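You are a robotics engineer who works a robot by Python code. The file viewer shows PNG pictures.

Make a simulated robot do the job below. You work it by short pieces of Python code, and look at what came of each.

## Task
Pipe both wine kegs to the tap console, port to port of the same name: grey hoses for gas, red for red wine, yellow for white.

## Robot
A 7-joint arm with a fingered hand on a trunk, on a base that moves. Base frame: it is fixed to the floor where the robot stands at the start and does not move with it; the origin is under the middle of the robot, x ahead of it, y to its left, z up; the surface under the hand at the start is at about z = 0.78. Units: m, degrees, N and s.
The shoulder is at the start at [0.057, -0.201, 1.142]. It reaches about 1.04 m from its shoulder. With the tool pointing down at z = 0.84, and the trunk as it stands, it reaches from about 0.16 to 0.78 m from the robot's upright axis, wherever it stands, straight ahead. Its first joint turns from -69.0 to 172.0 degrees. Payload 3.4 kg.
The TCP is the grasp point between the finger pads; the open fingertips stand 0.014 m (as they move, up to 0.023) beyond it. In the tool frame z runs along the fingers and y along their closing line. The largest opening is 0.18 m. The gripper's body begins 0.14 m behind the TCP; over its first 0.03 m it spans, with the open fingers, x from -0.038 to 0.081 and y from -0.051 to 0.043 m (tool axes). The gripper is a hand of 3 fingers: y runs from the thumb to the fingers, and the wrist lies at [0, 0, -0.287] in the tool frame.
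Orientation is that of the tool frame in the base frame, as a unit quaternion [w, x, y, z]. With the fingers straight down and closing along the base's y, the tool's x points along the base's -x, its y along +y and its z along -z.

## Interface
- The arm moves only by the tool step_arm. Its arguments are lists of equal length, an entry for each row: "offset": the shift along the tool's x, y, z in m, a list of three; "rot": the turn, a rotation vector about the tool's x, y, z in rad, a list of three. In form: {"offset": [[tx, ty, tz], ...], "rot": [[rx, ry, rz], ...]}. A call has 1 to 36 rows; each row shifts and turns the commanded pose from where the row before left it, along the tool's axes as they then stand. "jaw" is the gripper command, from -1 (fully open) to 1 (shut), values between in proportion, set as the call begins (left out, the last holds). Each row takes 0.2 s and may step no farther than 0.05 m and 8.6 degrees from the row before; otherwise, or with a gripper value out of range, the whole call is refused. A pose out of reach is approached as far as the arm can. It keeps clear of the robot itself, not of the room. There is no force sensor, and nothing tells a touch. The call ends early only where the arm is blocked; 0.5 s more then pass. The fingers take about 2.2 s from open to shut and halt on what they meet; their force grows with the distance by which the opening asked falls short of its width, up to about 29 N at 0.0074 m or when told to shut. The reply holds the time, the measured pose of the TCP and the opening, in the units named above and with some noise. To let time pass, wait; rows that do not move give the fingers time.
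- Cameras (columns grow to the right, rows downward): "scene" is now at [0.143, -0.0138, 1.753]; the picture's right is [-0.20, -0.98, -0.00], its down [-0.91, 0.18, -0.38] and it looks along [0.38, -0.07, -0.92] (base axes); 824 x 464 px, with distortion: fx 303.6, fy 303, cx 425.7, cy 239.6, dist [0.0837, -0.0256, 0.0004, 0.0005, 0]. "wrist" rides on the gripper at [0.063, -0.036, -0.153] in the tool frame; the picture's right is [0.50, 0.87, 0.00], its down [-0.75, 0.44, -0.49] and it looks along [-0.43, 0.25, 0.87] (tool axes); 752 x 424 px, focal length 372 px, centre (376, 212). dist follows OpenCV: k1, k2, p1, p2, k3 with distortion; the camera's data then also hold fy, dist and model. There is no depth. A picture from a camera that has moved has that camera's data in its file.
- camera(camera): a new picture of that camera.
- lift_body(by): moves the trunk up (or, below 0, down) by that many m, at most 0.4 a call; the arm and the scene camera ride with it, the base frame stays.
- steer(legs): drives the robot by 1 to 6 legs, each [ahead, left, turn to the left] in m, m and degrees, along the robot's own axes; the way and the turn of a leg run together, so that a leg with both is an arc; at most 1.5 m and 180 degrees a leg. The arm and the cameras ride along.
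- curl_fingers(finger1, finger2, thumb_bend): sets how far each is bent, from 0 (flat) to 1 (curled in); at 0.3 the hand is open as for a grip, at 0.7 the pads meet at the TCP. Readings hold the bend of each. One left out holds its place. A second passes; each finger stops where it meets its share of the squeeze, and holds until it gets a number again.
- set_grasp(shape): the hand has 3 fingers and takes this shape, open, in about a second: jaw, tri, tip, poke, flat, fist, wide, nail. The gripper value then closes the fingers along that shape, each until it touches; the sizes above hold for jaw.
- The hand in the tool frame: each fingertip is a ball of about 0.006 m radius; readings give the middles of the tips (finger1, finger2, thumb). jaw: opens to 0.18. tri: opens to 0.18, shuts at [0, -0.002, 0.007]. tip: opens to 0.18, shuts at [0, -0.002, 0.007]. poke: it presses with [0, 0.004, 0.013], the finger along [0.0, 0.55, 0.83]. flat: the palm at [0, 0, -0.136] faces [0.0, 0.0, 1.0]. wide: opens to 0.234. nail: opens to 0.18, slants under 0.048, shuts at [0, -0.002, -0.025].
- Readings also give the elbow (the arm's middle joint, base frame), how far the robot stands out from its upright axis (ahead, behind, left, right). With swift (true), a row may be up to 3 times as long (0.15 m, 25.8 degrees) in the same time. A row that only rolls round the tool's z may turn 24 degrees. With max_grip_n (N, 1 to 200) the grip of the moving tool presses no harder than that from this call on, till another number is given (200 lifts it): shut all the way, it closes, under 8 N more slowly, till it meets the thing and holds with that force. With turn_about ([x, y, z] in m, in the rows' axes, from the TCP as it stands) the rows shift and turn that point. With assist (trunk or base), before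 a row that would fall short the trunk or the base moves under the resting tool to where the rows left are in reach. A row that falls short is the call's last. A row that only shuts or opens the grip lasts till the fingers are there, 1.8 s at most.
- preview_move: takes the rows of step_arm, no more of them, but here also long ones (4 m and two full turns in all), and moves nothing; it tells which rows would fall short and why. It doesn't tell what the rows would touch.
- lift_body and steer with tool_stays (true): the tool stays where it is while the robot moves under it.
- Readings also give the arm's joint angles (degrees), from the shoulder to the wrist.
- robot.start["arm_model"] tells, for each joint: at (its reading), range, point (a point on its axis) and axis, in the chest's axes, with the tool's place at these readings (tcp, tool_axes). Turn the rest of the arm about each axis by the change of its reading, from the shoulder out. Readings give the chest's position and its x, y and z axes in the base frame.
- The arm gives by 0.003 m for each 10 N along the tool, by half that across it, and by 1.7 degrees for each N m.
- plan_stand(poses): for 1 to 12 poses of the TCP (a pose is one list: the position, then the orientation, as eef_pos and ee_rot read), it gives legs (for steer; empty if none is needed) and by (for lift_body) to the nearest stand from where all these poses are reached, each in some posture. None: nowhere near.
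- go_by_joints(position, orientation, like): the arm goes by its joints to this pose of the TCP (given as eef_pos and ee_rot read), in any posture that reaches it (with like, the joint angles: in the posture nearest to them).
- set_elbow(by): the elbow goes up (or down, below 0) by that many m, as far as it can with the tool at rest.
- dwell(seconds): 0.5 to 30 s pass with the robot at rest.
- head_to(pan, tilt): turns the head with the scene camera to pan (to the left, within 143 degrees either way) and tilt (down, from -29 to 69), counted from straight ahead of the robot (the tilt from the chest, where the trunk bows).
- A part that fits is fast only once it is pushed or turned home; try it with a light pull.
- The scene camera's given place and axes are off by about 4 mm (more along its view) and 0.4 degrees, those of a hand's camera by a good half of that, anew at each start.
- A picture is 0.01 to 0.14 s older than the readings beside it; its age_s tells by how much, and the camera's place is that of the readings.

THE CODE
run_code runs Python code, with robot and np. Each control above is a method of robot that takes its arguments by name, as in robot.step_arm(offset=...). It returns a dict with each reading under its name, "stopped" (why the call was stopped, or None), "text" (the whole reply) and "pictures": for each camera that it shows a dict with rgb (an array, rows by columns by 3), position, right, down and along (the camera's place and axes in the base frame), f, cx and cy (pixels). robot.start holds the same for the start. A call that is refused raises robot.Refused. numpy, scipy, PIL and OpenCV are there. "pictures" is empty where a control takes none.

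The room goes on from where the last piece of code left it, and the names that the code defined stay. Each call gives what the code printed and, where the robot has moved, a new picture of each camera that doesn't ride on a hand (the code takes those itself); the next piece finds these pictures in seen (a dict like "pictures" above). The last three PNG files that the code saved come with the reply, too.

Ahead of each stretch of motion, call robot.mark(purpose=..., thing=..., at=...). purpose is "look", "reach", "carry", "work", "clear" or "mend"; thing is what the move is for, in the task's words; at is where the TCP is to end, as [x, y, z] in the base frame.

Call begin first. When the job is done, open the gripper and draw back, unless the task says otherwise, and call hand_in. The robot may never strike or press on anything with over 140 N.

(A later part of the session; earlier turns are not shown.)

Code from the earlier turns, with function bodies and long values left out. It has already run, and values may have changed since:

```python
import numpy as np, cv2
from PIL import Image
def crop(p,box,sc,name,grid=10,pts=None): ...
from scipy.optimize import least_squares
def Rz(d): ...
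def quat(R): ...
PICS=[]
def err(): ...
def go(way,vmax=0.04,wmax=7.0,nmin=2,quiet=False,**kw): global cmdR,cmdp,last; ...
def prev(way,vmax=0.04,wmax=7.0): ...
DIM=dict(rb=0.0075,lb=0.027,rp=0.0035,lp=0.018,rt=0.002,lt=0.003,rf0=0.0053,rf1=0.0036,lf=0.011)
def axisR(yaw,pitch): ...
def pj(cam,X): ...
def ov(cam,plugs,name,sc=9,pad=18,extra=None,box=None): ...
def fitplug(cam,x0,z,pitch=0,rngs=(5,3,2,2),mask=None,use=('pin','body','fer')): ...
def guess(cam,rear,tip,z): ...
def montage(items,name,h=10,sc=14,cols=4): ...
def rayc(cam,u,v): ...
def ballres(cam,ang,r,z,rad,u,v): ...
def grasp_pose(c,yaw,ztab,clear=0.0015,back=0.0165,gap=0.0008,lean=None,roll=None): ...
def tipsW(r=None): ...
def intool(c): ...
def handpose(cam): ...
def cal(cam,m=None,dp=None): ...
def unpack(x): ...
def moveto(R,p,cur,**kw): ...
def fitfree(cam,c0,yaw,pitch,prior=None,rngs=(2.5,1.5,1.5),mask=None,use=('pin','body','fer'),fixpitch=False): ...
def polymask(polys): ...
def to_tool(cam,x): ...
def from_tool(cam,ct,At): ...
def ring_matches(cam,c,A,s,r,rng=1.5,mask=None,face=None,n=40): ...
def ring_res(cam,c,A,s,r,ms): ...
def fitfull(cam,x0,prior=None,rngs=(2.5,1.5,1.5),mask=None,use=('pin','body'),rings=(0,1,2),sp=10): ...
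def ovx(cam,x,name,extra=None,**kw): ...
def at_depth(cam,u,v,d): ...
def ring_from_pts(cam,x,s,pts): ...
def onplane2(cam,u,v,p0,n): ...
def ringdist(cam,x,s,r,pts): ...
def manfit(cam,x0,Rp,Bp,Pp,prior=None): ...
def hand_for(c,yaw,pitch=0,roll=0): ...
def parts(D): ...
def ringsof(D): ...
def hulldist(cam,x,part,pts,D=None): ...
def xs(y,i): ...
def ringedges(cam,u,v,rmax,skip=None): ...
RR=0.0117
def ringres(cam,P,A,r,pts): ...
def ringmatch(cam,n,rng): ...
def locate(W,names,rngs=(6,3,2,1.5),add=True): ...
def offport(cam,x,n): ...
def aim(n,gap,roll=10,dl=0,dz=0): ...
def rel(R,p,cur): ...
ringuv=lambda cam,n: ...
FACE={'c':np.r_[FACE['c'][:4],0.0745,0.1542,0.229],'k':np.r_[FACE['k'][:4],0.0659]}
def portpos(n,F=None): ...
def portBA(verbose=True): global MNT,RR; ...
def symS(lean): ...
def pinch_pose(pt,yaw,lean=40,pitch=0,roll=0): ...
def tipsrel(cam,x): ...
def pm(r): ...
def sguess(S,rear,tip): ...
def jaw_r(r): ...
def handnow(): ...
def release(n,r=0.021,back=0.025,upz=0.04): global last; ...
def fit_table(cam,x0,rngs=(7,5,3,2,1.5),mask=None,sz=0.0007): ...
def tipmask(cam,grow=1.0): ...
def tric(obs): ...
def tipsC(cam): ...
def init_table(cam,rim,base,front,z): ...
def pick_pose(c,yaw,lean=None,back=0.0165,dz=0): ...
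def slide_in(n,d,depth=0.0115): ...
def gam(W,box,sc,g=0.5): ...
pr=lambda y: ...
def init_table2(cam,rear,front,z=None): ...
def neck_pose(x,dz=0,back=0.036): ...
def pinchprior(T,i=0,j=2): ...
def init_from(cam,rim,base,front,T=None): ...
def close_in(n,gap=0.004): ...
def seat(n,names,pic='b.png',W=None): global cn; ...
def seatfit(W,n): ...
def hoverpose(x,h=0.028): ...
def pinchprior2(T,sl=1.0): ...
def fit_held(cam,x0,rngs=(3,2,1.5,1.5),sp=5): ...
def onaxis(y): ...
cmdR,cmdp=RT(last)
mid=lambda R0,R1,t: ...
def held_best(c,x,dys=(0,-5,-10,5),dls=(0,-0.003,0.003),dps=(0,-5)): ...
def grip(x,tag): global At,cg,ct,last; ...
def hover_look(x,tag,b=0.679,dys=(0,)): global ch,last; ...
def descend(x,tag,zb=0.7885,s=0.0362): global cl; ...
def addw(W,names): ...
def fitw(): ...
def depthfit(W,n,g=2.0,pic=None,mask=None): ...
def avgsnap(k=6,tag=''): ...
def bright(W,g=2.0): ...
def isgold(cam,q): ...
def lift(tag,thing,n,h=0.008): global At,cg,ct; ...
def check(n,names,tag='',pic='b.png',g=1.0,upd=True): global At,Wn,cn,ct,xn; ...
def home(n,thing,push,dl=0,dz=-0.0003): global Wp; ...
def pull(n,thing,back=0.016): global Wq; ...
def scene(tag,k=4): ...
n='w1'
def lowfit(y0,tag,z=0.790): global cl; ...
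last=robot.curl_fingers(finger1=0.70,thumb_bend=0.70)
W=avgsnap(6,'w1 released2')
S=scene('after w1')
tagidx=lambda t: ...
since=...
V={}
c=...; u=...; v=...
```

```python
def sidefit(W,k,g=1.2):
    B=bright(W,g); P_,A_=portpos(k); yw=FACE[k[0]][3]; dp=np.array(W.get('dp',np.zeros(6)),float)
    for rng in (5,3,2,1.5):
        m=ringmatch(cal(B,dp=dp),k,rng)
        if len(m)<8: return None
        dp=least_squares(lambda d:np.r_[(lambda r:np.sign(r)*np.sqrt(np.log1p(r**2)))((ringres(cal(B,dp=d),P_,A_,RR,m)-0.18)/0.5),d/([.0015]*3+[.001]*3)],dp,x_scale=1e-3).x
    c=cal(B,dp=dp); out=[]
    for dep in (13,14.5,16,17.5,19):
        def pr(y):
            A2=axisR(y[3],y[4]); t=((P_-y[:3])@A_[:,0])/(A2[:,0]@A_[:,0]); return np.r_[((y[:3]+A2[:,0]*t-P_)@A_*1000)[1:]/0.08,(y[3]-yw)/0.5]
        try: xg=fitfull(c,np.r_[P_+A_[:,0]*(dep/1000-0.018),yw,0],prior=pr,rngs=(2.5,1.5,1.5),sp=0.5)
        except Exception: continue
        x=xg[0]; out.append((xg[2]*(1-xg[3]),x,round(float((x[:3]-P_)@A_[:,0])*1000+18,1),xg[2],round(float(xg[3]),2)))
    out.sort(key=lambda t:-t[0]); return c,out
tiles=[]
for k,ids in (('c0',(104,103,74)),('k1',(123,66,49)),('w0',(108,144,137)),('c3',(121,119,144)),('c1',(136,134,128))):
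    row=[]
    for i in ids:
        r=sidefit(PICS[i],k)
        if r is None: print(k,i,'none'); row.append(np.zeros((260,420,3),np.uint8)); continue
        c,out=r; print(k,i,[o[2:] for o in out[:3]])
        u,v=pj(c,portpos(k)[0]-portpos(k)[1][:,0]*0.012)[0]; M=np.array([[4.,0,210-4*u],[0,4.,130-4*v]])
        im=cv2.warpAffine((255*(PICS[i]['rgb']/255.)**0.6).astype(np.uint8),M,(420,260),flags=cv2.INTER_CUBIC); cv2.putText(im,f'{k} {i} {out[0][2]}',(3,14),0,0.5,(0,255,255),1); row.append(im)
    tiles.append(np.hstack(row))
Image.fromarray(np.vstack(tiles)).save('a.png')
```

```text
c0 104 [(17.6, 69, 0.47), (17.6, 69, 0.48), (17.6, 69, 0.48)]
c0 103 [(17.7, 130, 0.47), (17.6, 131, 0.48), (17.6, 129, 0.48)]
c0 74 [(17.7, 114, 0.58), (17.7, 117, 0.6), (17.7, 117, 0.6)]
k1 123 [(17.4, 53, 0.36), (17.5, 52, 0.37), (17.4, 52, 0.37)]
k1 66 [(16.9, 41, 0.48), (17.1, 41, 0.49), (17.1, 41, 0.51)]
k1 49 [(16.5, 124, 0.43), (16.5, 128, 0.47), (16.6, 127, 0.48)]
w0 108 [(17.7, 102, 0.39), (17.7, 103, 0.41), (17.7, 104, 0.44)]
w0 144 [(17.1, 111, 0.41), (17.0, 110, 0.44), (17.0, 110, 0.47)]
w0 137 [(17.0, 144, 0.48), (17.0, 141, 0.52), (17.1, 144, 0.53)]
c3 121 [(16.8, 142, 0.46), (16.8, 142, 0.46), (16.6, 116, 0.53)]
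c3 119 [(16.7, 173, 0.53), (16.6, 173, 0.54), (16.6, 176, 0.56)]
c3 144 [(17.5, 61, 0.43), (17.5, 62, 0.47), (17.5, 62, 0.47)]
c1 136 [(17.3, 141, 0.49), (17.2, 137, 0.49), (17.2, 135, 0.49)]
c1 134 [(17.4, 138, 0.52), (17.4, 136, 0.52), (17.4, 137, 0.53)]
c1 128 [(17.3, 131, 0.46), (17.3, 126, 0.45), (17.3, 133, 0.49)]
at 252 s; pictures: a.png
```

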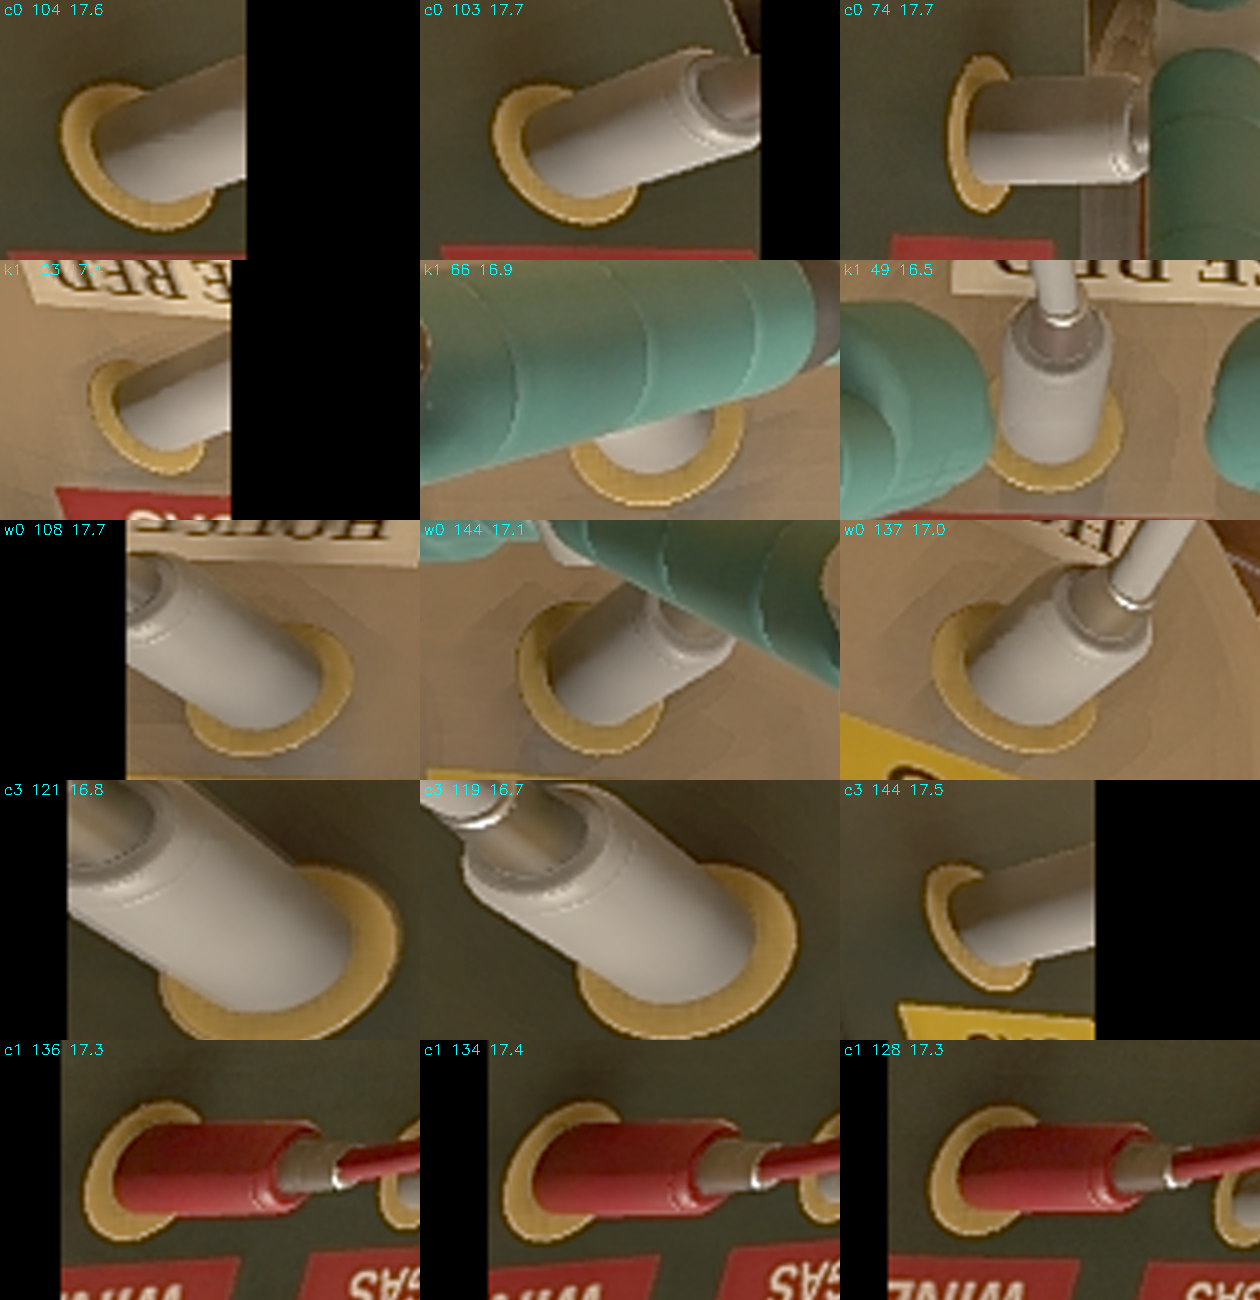

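```python
xy2=sguess(S,(447.8,248.7),(434.2,248)); xy2[0]+=0.002; print(xy2)
Rh,ph=hoverpose(xy2)
way=[(mid(cmdR,Rh,0.35),np.array([0.565,-0.43,0.94])),(mid(cmdR,Rh,0.85),np.array([0.46,-0.25,0.885])),(Rh,ph)]
print(prev(way))
robot.mark(purpose='reach',thing='yellow hose, other plug',at=neck_pose(xy2)[1].tolist())
go(way)
xy2=hover_look(xy2,'y near',b=0.684,dys=(0,-5,5))
```

```text
[ 0.4411 -0.1527  0.789  75.2532  0.    ]
('every row is in reach\nfingertips at the last pose, as now bent (base frame): [[0.413, -0.186, 0.813], [0.437, -0.168, 0.834], [0.448, -0.195, 0.813]]', 15)
rows 15 t 255.4 pos [0.4303, -0.1871, 0.8273] err mm,deg [-1.73 -0.06 -0.04] [ 0.18 -0.11  0.05] q [76.8, 80.3, -81.6, 134.3, 97.4, -47.5, -88.9] w 0.028
[ 0.4421 -0.1528  0.7893 70.5659 -0.3023] 93 0.46 [[-37.4, 8.7, 28.6], [-17.6, 0.2, 46.2], [-36.0, -10.7, 27.5]] [[0.0099, 0.0059, 0.0075], [-0.0176, 0.0101, 0.0065], [0.0009, -0.0114, 0.0082]]
at 256 s; pictures: scene, a.png
```

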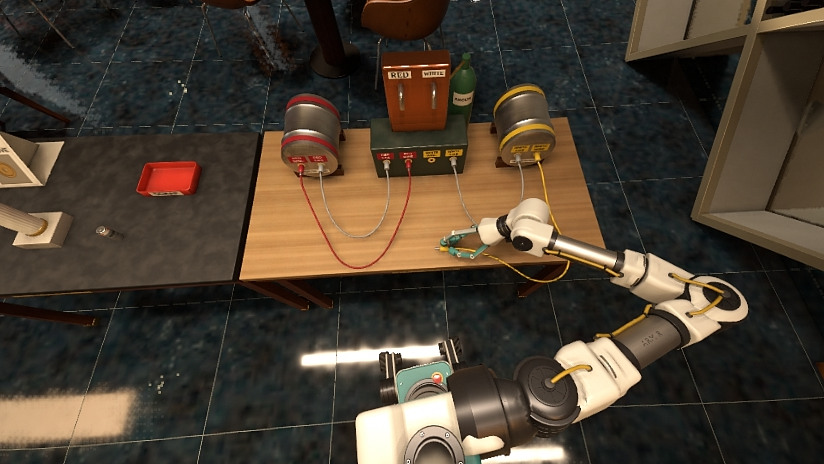

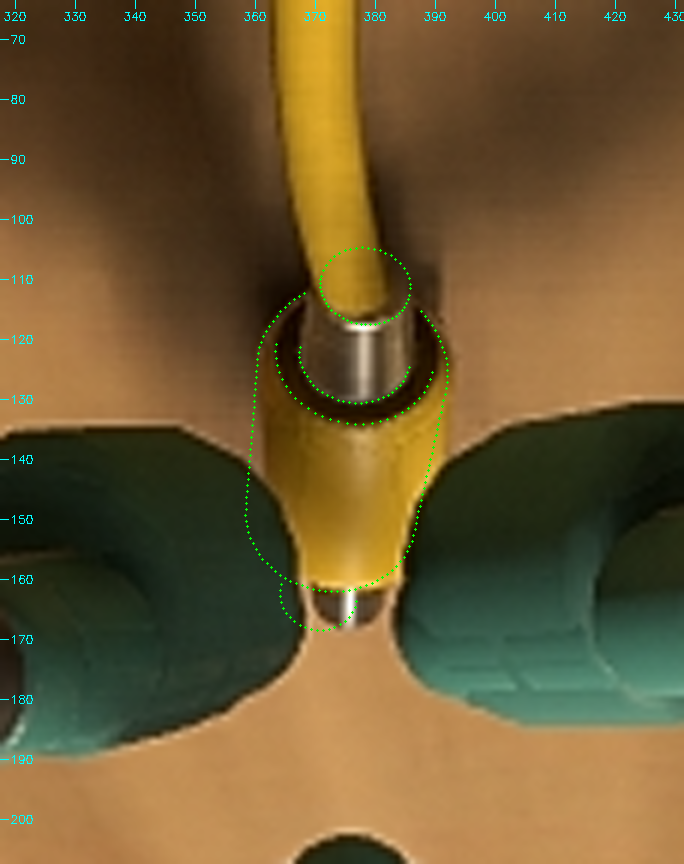

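```python
piv=xy2[:3]-Rz(xy2[3])[:,0]*0.033; x0=np.r_[piv+Rz(74.3)[:,0]*0.033,74.3,0]
xf=fit_table(ch,x0,rngs=(2,1.5,1.5),mask=tipmask(ch),sz=0.0007); print(xf[0],xf[2],round(xf[3],2),tipsrel(ch,xf[0]).tolist()); ovx(ch,xf[0],'b.png',pad=40,sc=8)
print(err())
if abs(xf[0][3]-74.3)<1.5: xy2=descend(xf[0],'y near',zb=0.7886,s=0.0368)
```

```text
[ 0.4402 -0.1531  0.7896 73.8904 -0.5742] 99 0.47 [[-36.2, 9.1, 28.1], [-16.9, -0.6, 45.8], [-35.9, -10.4, 27.0]]
(array([-1.2297, -0.3556, -0.0438]), array([ 0.1591,  0.0183, -0.0204]))
rows 7 t 258.3 pos [0.43, -0.1901, 0.7957] err mm,deg [-1.01 -2.41 -2.21] [ 0.3  -0.05  0.25] q [73.4, 79.7, -83.5, 133.5, 93.1, -43.8, -88.4] w 0.0039
[ 0.4393 -0.1565  0.791  73.5106  0.1372] 64 0.47 [[-34.1, 9.6, -4.3], [-14.8, -0.4, 13.2], [-34.8, -9.8, -4.4]] [0.7866 0.8041 0.7865] [[0.0099, 0.0059, 0.0075], [-0.0176, 0.0101, 0.0065], [0.0009, -0.0112, 0.007]]
at 258 s; pictures: scene, b.png, a.png
```

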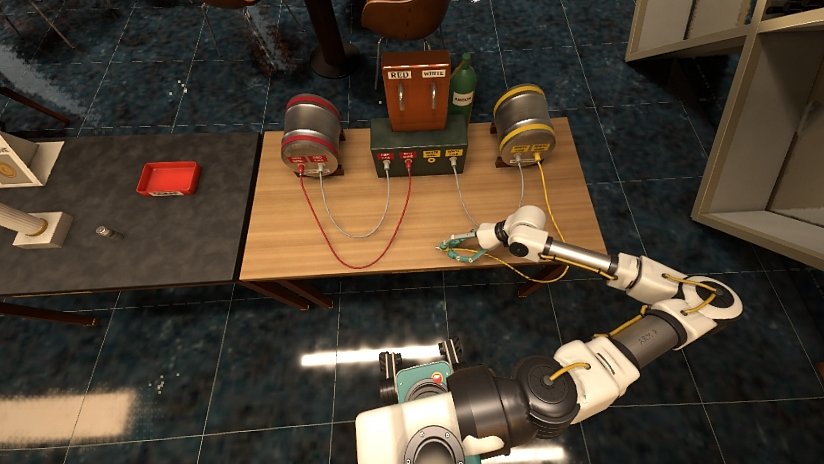

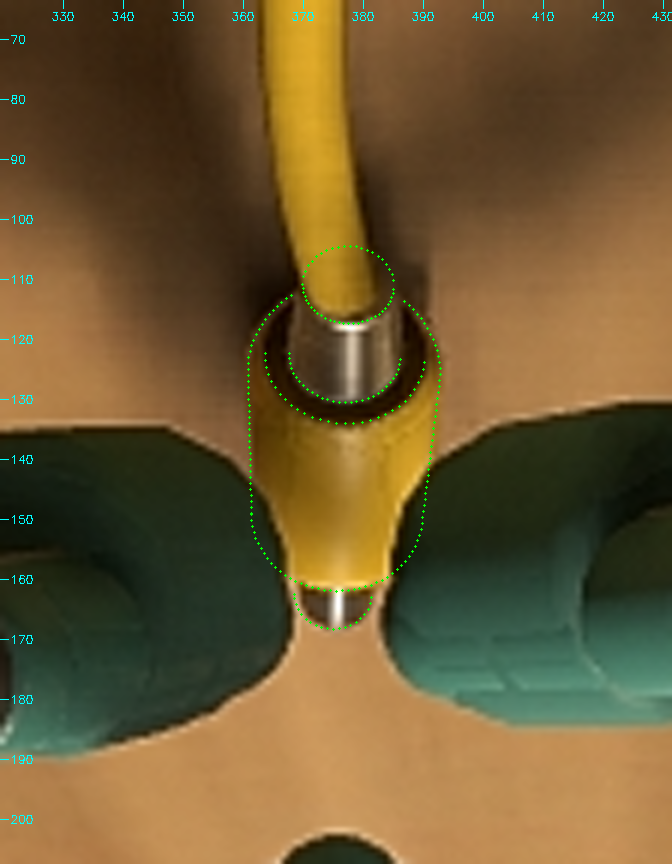

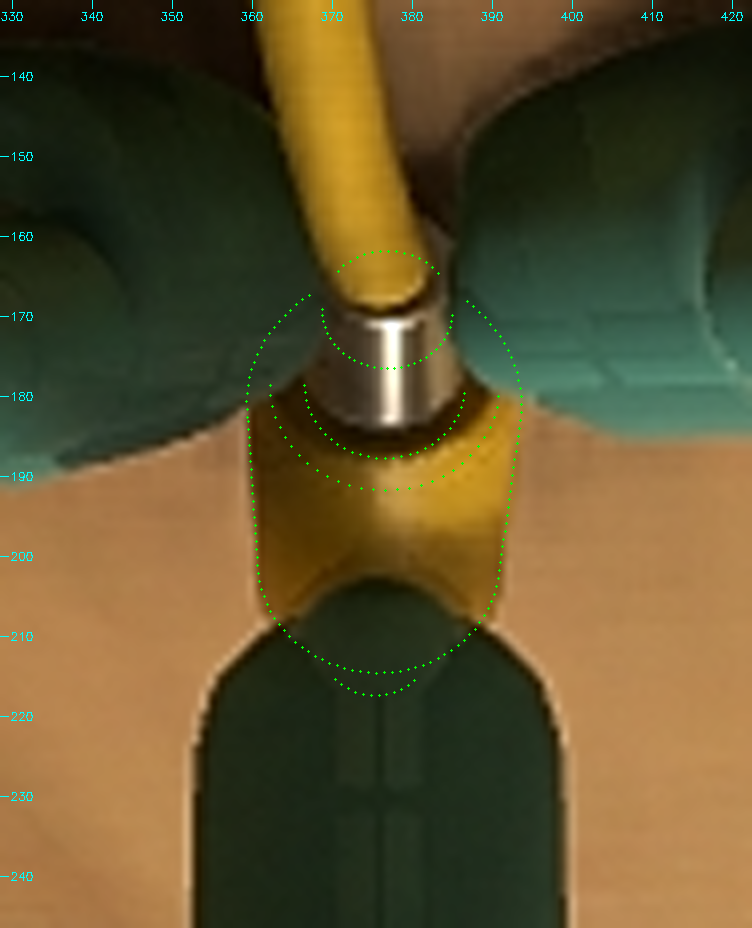

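```python
import inspect
print(xy2, cmdp, err())
```

```text
[ 0.4393 -0.1565  0.791  73.5106  0.1372] [ 0.431  -0.1877  0.7979] (array([-1.0141, -2.4051, -2.2083]), array([ 0.299 , -0.049 ,  0.2531]))
at 258 s; pictures: none, as the robot has not moved
```

```python
x=lowfit(xy2,'y2 low b',z=0.7904)
print(last['bend'],last['fingertips'],last['eef_pos'],last['ee_rot'])
W=avgsnap(4,'y2 low c')
Image.fromarray(gam(W,(320,130,430,250),8,0.6)).save('b.png')
Image.fromarray(W['rgb'].astype(np.uint8)).save('c.png')
print(DIM)
```

```text
[ 0.4378 -0.1615  0.7915 74.1659  0.4806] 73 0.44 [[-28.8, 9.8, -4.7], [-9.5, -0.3, 12.6], [-29.7, -9.5, -4.8]] [0.7866 0.8041 0.7865]
[0.68, 0.64, 0.67] [[0.0099, 0.0059, 0.0075], [-0.0176, 0.0101, 0.0065], [0.0009, -0.0112, 0.007]] [0.43, -0.1901, 0.7957] [0.211, -0.353, 0.87, 0.271]
{'rb': 0.0083, 'lb': 0.028, 'rp': 0.004, 'lp': 0.018, 'rt': 0.0018, 'lt': 0.0014, 'rf0': 0.00477, 'rf1': 0.0037, 'lf': 0.01, 'r0': 0.00683}
at 258 s; pictures: a.png, b.png, c.png
```

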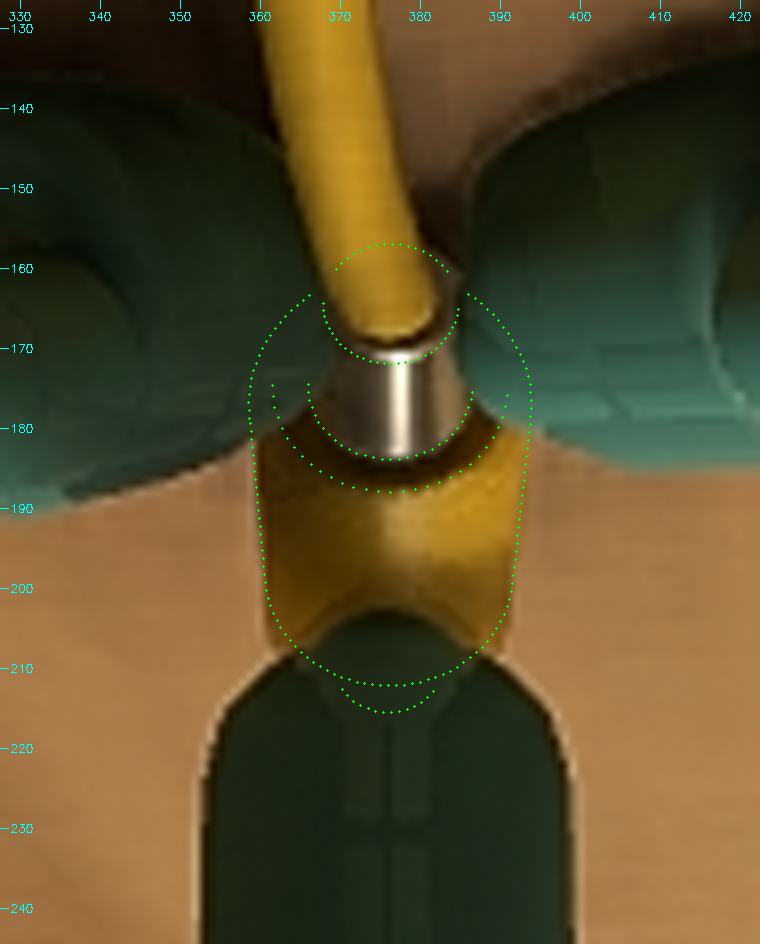

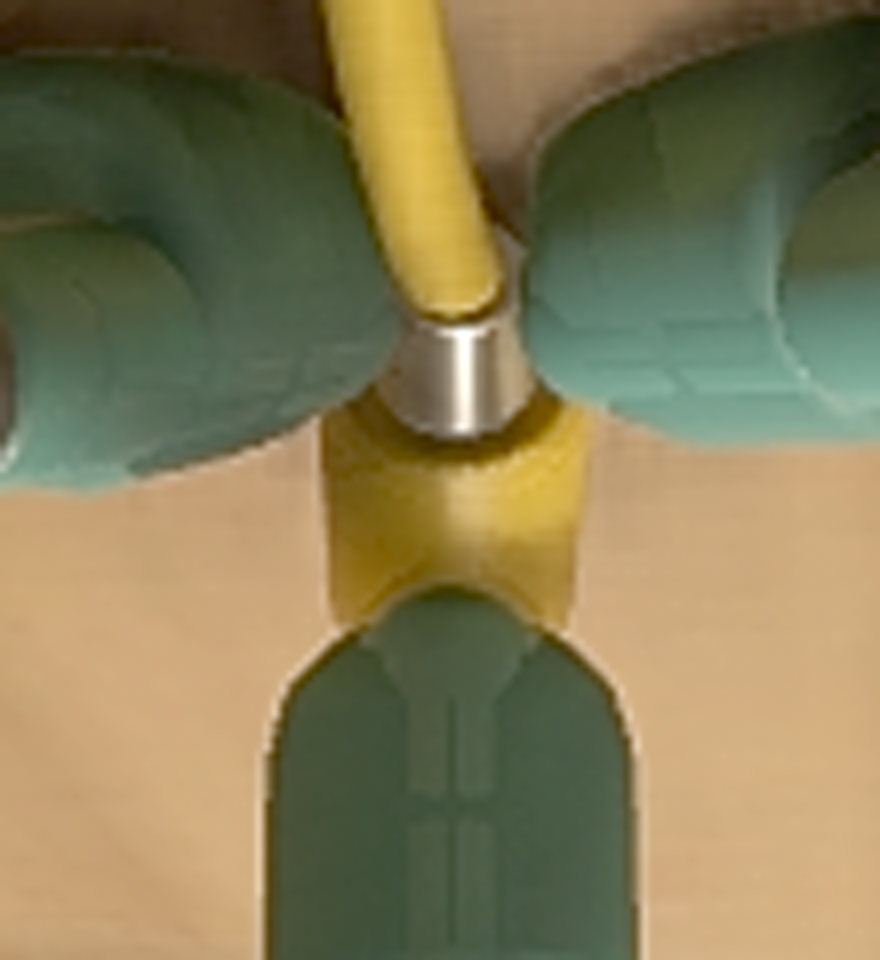

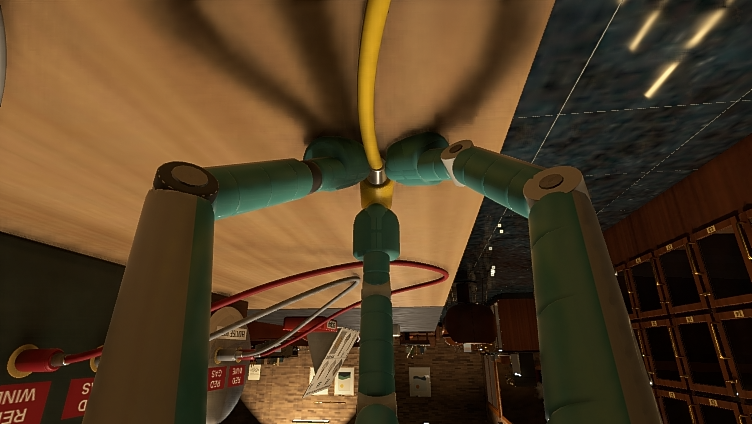

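```python
for k,v in globals().copy().items():
    if isinstance(v,list) and len(v)>20: print(k,len(v),type(v[0]))
```

```text
PICS 168 <class 'dict'>
ms 68 <class 'tuple'>
OBS 31 <class 'tuple'>
names 111 <class 'str'>
at 258 s; pictures: none, as the robot has not moved
```

```python
idx=[100,114,129,134,167]; idx2=[101,115,130,135,136]
r1=np.hstack([gam(PICS[i],(345,140,410,225),4,0.6) for i in idx]); r2=np.hstack([gam(PICS[i],(345,140,410,225),4,0.6) for i in idx2])
Image.fromarray(np.vstack([r1,r2])).save('a.png')
```

```text
at 258 s; pictures: a.png
```

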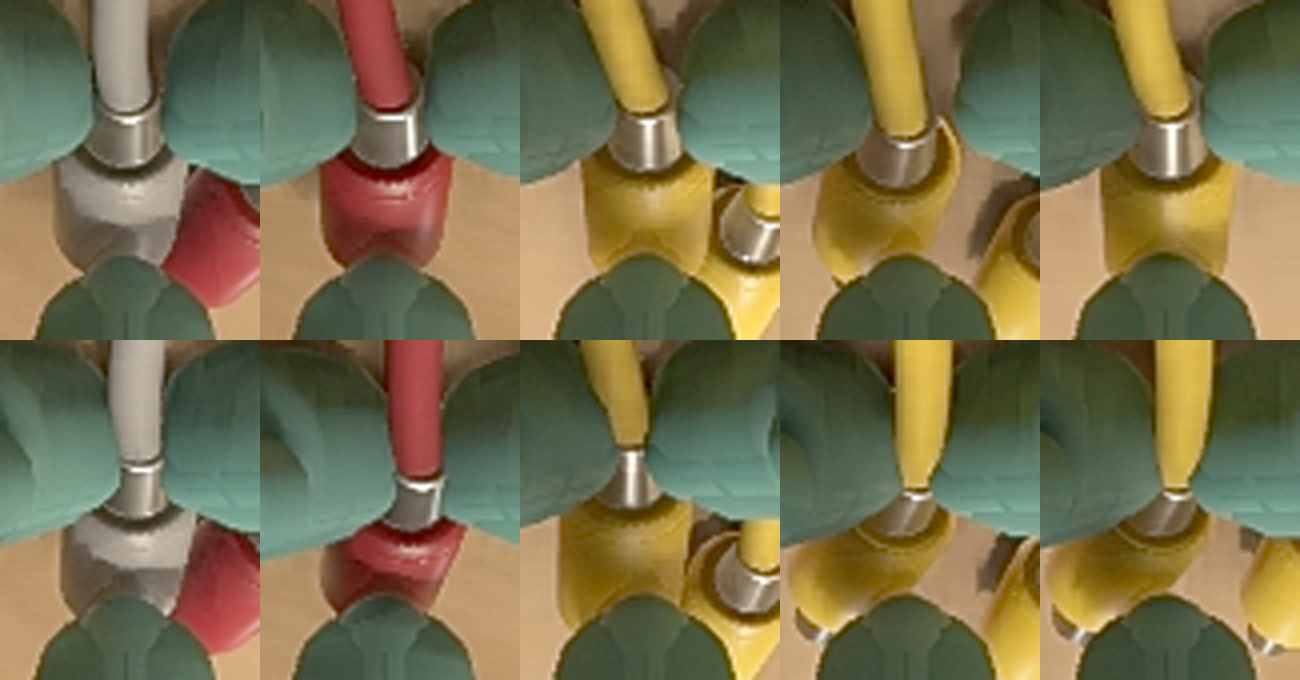

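```python
for i in [100,101,114,115,129,130,132,133,134,135,165,167]:
    p=PICS[i]; c=cal(p); R,pp=p['R'],p['p']
    print(i,p['tag'],pp, (c['R']@np.array([0.0055,-0.0027,0.007])+c['p']).round(4) if 'R' in c else None, R[:,2].round(3))
```

```text
100 low g2 near [ 0.6395 -0.0942  0.7977] [ 0.6382 -0.0948  0.7884] [ 0.311  0.563 -0.766]
101 grip g2 near [ 0.6393 -0.0938  0.7977] [ 0.6381 -0.0944  0.7883] [ 0.312  0.561 -0.766]
114 low red far [ 0.6283 -0.067   0.7975] [ 0.6273 -0.0662  0.7879] [ 0.481  0.432 -0.763]
115 grip red far [ 0.6273 -0.0663  0.7977] [ 0.6268 -0.0657  0.7878] [ 0.481  0.432 -0.763]
129 low y far [ 0.4481 -0.2251  0.7989] [ 0.4474 -0.2255  0.7895] [ 0.087  0.636 -0.767]
130 grip y far [ 0.4483 -0.2243  0.7988] [ 0.4474 -0.2246  0.7892] [ 0.085  0.635 -0.768]
132 y far low2 [ 0.4515 -0.2263  0.7987] [ 0.4515 -0.2266  0.7888] [ 0.083  0.635 -0.768]
133 y far low3 [ 0.4519 -0.2254  0.7972] [ 0.4517 -0.2259  0.7883] [ 0.087  0.636 -0.767]
134 y far low4 [ 0.4528 -0.2249  0.7978] [ 0.4523 -0.2247  0.7887] [ 0.085  0.635 -0.768]
135 grip y far 2 [ 0.4538 -0.222   0.7973] [ 0.4531 -0.2224  0.7879] [ 0.085  0.635 -0.768]
165 low y near [ 0.43   -0.1901  0.7957] [ 0.4296 -0.1898  0.7867] [ 0.176  0.621 -0.764]
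167 y2 low c [ 0.43   -0.1901  0.7957] [ 0.4296 -0.1898  0.7867] [ 0.176  0.621 -0.764]
at 258 s; pictures: none, as the robot has not moved
```

```python
c=cal(PICS[164]); ovx(c,xy2,'a.png',pad=25,sc=9)
for dp in (0,4,8):
    xf=fitfull(c,np.r_[xy2[:4],dp],prior=lambda y:[(y[2]-0.7904-0.028*np.sin(np.radians(max(y[4],0))))/0.001],rngs=(3,2,1.5,1.5),sp=20)
    print('hover',xf[0].round(4),xf[2],round(xf[3],2))
c=cal(PICS[167])
for dp in (0,4,8,12):
    x0=np.r_[xy2[:2],0.7904+0.028*np.sin(np.radians(dp)),xy2[3],dp]
    # slide along the axis
    for da in(0,-0.003,-0.006):
        x1=x0.copy(); x1[:3]+=axisR(x0[3],0)[:,0]*da
        xf=fitfull(c,x1,prior=lambda y:[(y[2]-0.7904-0.028*np.sin(np.radians(max(y[4],0))))/0.001],rngs=(4,3,2,1.5),mask=tipmask(c),sp=3)
        print('low',dp,da,xf[0].round(4),xf[2],round(xf[3],2),tipsrel(c,xf[0])[[0,2]].tolist())
```

```text
hover [ 0.4397 -0.1549  0.7906 73.9424 -0.9635] 126 0.45
hover [ 0.4393 -0.1565  0.7916 73.6876  2.7339] 101 0.73
hover [ 0.438  -0.1602  0.7946 74.4598 11.1855] 101 0.76
low 0 0 [ 0.4396 -0.1555  0.7928 73.5152  4.7237] 60 0.39 [[-35.5, 9.6, -3.3], [-36.2, -9.8, -3.4]]
low 0 -0.003 [ 0.4386 -0.1588  0.7931 73.7616  6.0079] 77 0.43 [[-32.1, 9.7, -3.2], [-32.9, -9.6, -3.2]]
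low 0 -0.006 [ 0.4386 -0.1588  0.7931 73.7684  6.071 ] 76 0.43 [[-32.2, 9.7, -3.1], [-32.9, -9.6, -3.2]]
low 4 0 [ 0.4398 -0.1549  0.7931 73.3203  5.7681] 63 0.42 [[-36.3, 9.5, -2.9], [-36.9, -9.9, -2.9]]
low 4 -0.003 [ 0.4387 -0.1584  0.7934 73.7776  6.8228] 77 0.37 [[-32.6, 9.7, -2.9], [-33.4, -9.6, -3.0]]
low 4 -0.006 [ 0.4387 -0.1585  0.7933 73.7113  6.7055] 79 0.37 [[-32.5, 9.7, -3.0], [-33.3, -9.7, -3.0]]
low 8 0 [ 0.4389 -0.1579  0.7937 73.7015  7.9903] 79 0.41 [[-33.3, 9.7, -2.5], [-34.0, -9.7, -2.5]]
low 8 -0.003 [ 0.4392 -0.1567  0.7955 73.9317 12.6196] 79 0.44 [[-34.9, 9.7, -1.3], [-35.7, -9.6, -1.2]]
low 8 -0.006 [ 0.4378 -0.1617  0.7935 73.7871  8.4258] 56 0.41 [[-29.3, 9.7, -2.6], [-30.1, -9.6, -2.6]]
low 12 0 [ 0.4393 -0.1566  0.7956 73.9239 13.1278] 81 0.38 [[-35.1, 9.7, -1.1], [-35.9, -9.6, -1.1]]
low 12 -0.003 [ 0.4393 -0.1563  0.7956 73.9317 13.3568] 81 0.4 [[-35.3, 9.7, -0.9], [-36.2, -9.6, -0.8]]
low 12 -0.006 [ 0.4379 -0.1614  0.7936 73.6895  8.9009] 55 0.43 [[-29.7, 9.7, -2.4], [-30.4, -9.7, -2.5]]
at 258 s; pictures: a.png
```

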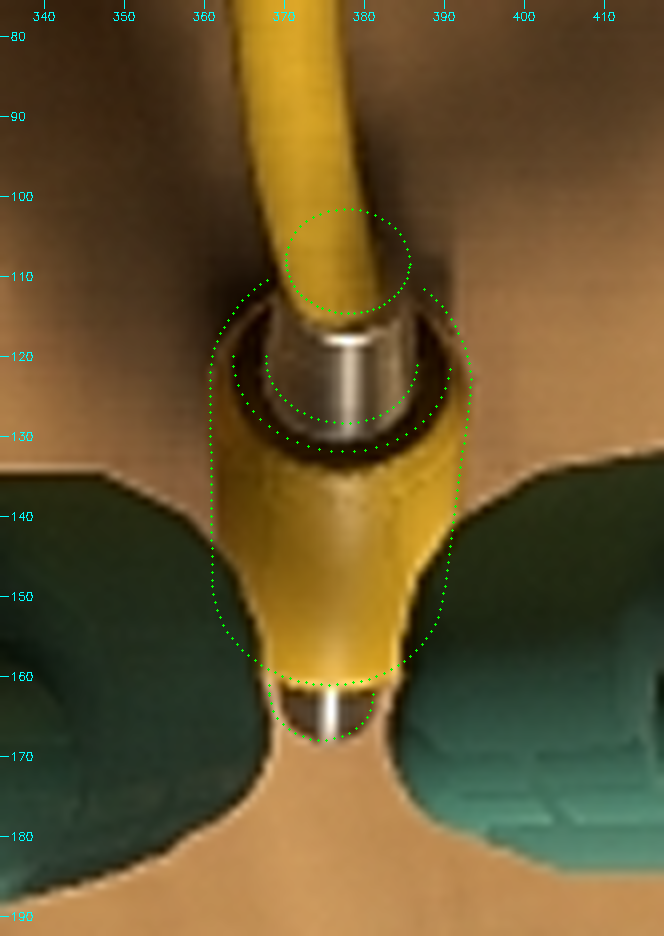

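```python
last=robot.curl_fingers(finger1=0.672,thumb_bend=0.672); print(last['time_s'],last['bend'],last['fingertips'],err())
x=lowfit(np.r_[0.4397,-0.1549,0.7906,73.9,0],'y2 low d',z=0.7904)
Image.fromarray(np.hstack([gam(PICS[i],(345,140,410,225),6,0.6) for i in (100,167,-1)])).save('b.png')
```

```text
259.7 [0.68, 0.64, 0.67] [[0.0099, 0.0059, 0.0075], [-0.0176, 0.0101, 0.0065], [0.0005, -0.0133, 0.0066]] (array([-0.6141, -0.9051,  0.0917]), array([ 0.0442, -0.1362,  0.2643]))
[ 0.4404 -0.1555  0.7905 73.2928 -0.0646] 85 0.41 [[-34.5, 10.1, -1.8], [-15.1, 0.3, 15.7], [-35.8, -11.2, -2.0]] [0.7887 0.8062 0.7885]
at 260 s; pictures: scene, a.png, b.png
```

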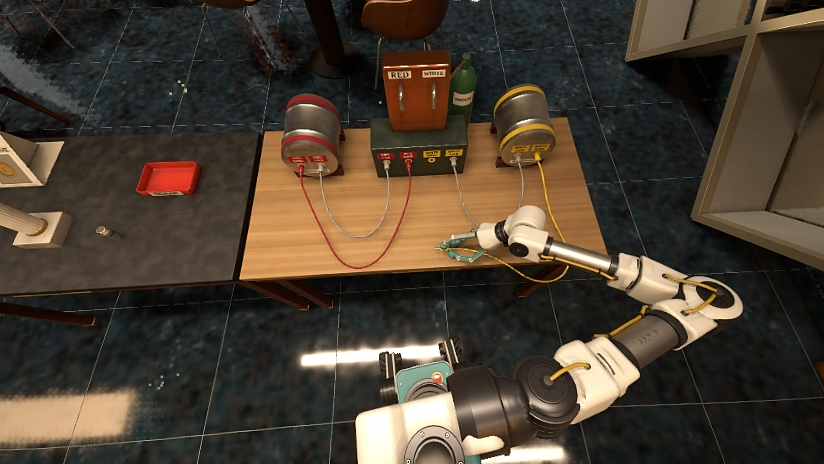

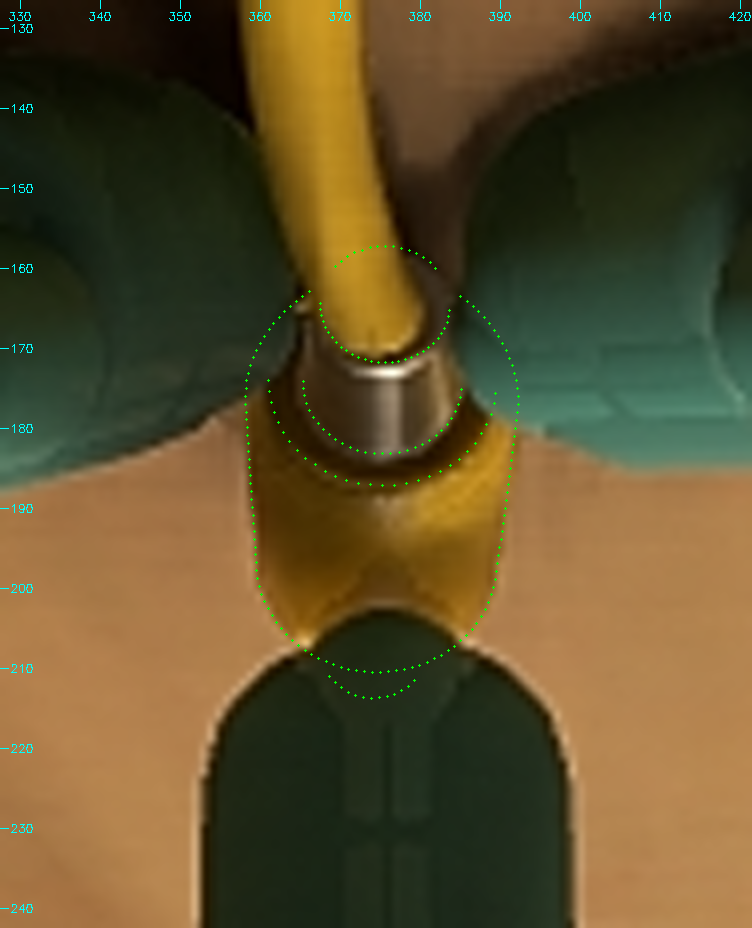

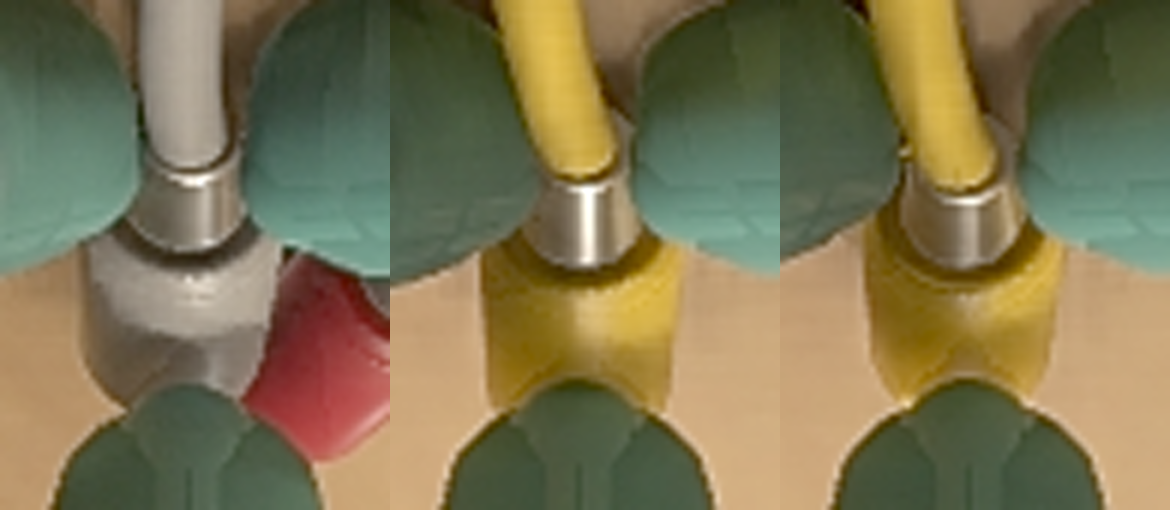

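```python
n='c2'; xh=grip(x,'y near')
Image.fromarray(np.hstack([gam(PICS[i],(345,140,410,225),6,0.6) for i in (101,115,-1)])).save('b.png')
```

```text
260.8 [0.69, 0.64, 0.7] [[0.007, 0.0033, 0.0091], [-0.0176, 0.0101, 0.0065], [-0.0003, -0.0087, 0.0088]]
[ 0.4462 -0.1542  0.7861 64.1039 -6.0312] 41 0.51 [[-36.9, 5.9, -2.1], [-20.7, 2.7, 17.5], [-34.4, -7.9, -1.4]]
at 261 s; pictures: scene, a.png, b.png
```

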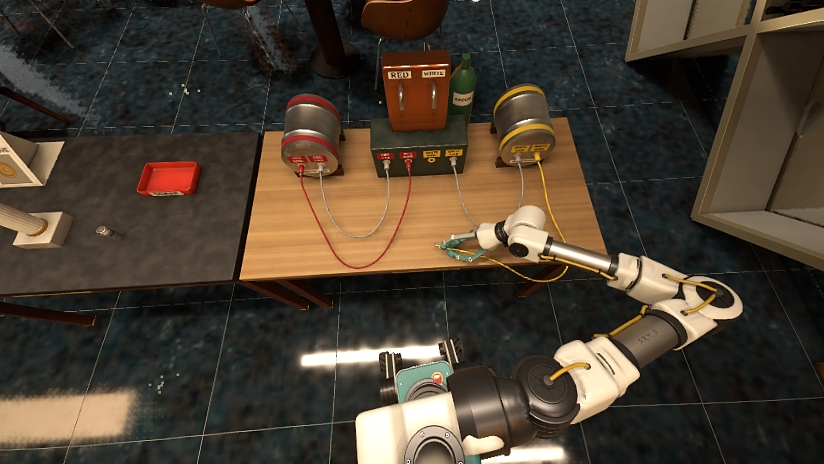

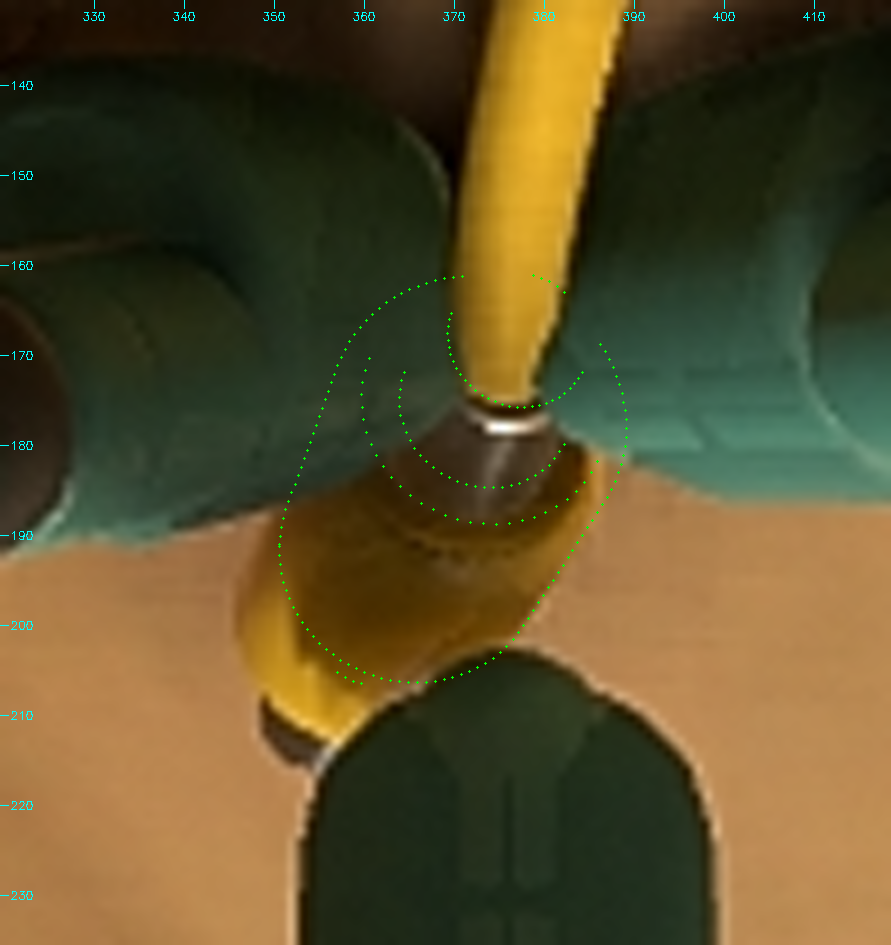

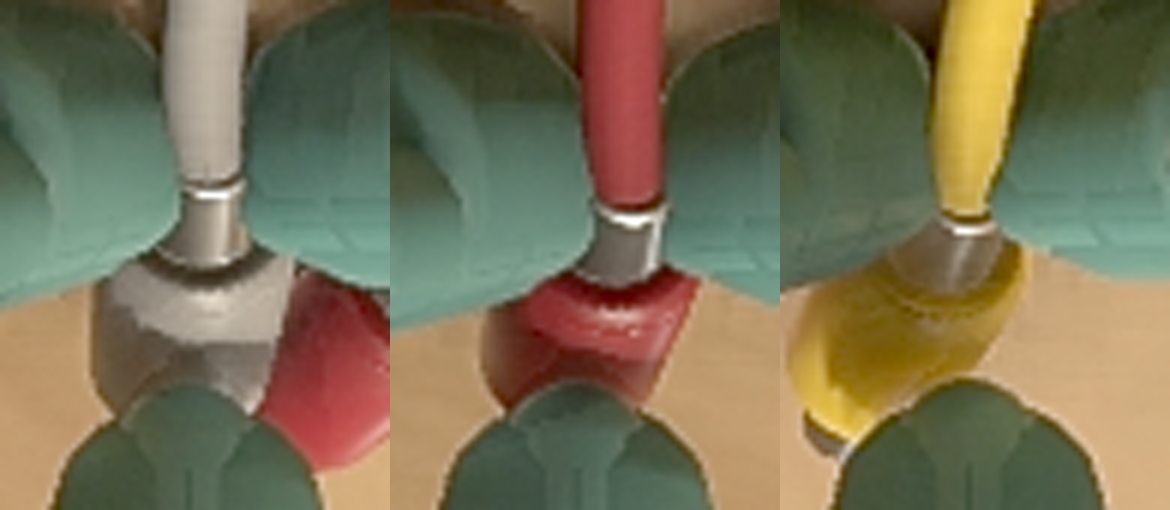

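```python
W=avgsnap(4,'grip y near avg'); cg=cal(W)
T=tipsC(cg); m=(T[0]+T[2])/2; res=[]
for dy in(-10,-15,-20,-25):
  for dp in(0,4):
    for s in(0.035,0.038,0.041):
        x0=np.r_[m+axisR(73.3+dy,0)[:,0]*s,73.3+dy,dp]; x0[2]=0.7905+0.028*np.sin(np.radians(dp))
        try: xf=fitfull(cg,x0,prior=lambda y:[(y[2]-0.7905-0.028*np.sin(np.radians(max(y[4],0))))/0.001],rngs=(5,4,3,2,1.5),mask=tipmask(cg),sp=5)
        except Exception as e: continue
        res.append((xf[2]*(1-xf[3]),xf))
res.sort(key=lambda r:-r[0])
for sc,xf in res[:6]: print(round(sc,1),xf[0].round(4),xf[2],round(xf[3],2),tipsrel(cg,xf[0]).tolist())
xh=res[0][1][0]; ovx(cg,xh,'a.png',pad=30,sc=9)
Image.fromarray(np.hstack([gam(PICS[i],(335,140,410,225),6,0.6) for i in (135,136,-1)])).save('b.png'); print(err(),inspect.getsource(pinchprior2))
```

```text
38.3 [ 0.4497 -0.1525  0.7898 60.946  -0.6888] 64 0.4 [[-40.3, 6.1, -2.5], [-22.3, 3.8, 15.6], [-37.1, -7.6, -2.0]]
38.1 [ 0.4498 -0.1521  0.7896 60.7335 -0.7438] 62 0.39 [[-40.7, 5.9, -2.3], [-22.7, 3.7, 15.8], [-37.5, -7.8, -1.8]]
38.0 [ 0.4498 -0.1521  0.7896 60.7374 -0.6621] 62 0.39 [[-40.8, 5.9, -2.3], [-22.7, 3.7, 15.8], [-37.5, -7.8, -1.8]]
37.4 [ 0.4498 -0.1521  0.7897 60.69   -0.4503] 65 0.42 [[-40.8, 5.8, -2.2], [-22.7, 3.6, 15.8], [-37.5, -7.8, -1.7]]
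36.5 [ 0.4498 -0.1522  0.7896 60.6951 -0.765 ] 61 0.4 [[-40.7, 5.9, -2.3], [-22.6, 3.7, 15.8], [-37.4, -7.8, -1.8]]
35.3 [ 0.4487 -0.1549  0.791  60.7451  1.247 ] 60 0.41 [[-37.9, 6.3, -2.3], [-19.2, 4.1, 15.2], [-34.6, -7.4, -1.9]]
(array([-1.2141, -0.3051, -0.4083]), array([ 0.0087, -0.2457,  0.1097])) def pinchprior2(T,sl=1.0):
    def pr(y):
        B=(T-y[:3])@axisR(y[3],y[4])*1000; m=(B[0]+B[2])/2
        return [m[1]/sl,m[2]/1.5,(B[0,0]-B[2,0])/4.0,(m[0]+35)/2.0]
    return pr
at 261 s; pictures: a.png, b.png
```

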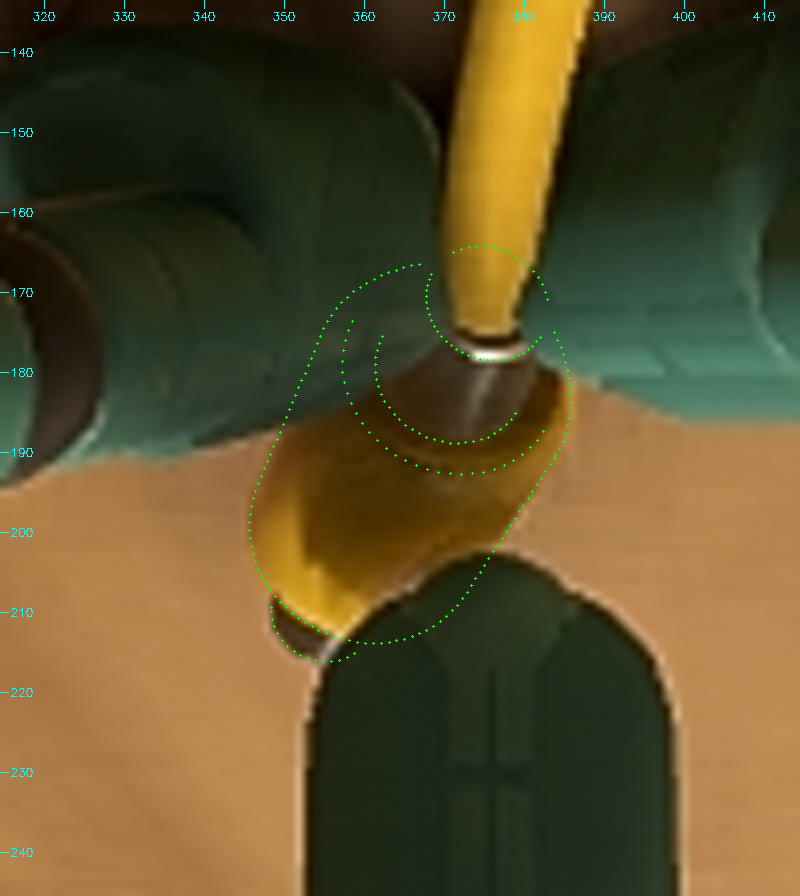

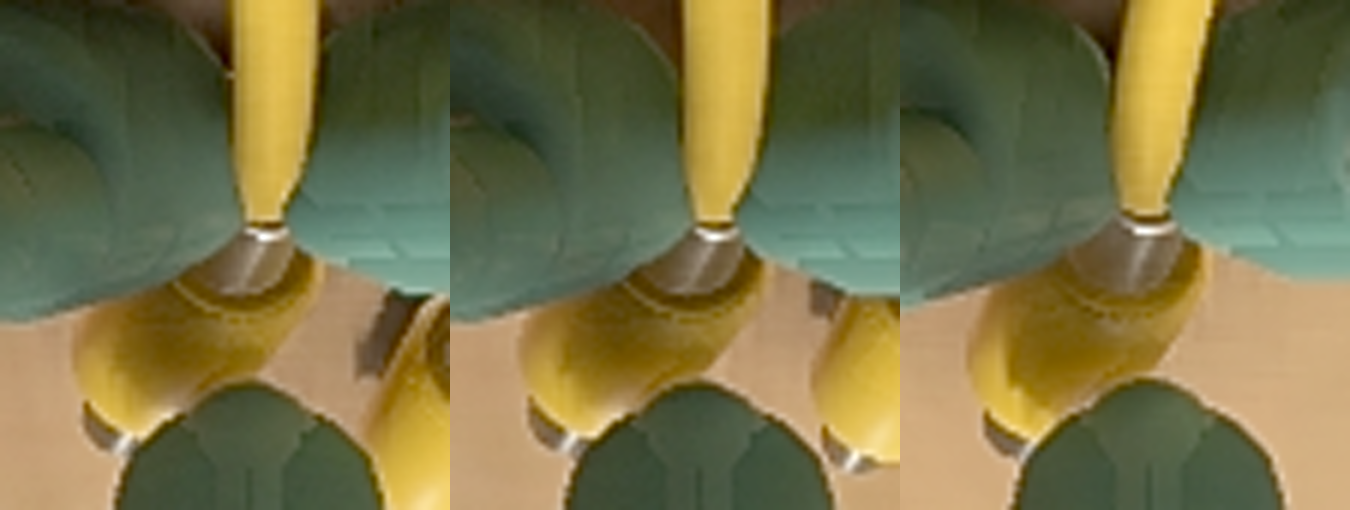

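```python
PX=38.5
def pinchprior2(T,sl=1.0):
    def pr(y):
        B=(T-y[:3])@axisR(y[3],y[4])*1000; m=(B[0]+B[2])/2
        return [(m[1]+0.8)/sl,(m[2]+2)/1.5,(B[0,0]-B[2,0]+3)/4.0,(m[0]+PX)/1.5]
    return pr
xh=fit_held(cg,xh,rngs=(2,1.5))[0]; print(xh,tipsrel(cg,xh).tolist()); ct,At=to_tool(cg,xh); Wg=W
robot.mark(purpose='carry',thing='yellow hose, other plug, to the console WHITE WINE port',at=aim(n,0.004,0)[1].tolist())
go([(cmdR,cmdp+[0,0,0.008])],vmax=0.003); print(last['bend'],last['fingertips'])
W=avgsnap(4,'lift y near'); cg=cal(W); y0=from_tool(cg,ct,At); xf=fit_held(cg,y0,rngs=(3,2,1.5)); xh=xf[0]
print(xh,xf[2],round(xf[3],2),'changed',(xh-y0).round(4),tipsrel(cg,xh).tolist()); ovx(cg,xh,'a.png',pad=30,sc=9)
Image.fromarray(np.hstack([gam(w,(335,140,410,225),6,0.6) for w in (Wg,W)])).save('b.png')
```

```text
[ 0.4498 -0.1521  0.7896 60.674  -0.7529] [[-40.8, 5.8, -2.3], [-22.7, 3.7, 15.8], [-37.5, -7.8, -1.8]]
rows 4 t 262.1 pos [0.4301, -0.1884, 0.8048] err mm,deg [-0.91 -0.71 -1.11] [-0.1  -0.08  0.27] q [74.0, 79.9, -82.8, 134.0, 93.3, -45.0, -87.7] w 0.0006
[0.7, 0.64, 0.7] [[0.0032, 0.0053, 0.0066], [-0.0176, 0.0101, 0.0065], [-0.0006, -0.0096, 0.0088]]
[ 0.4491 -0.1523  0.7937 62.3221 -6.0291] 30 0.59 changed [-0.0012 -0.0003 -0.003   1.6001 -5.1816] [[-38.5, 6.2, 2.0], [-23.5, 3.4, 16.8], [-36.8, -8.6, -2.2]]
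at 262 s; pictures: scene, a.png, b.png
```

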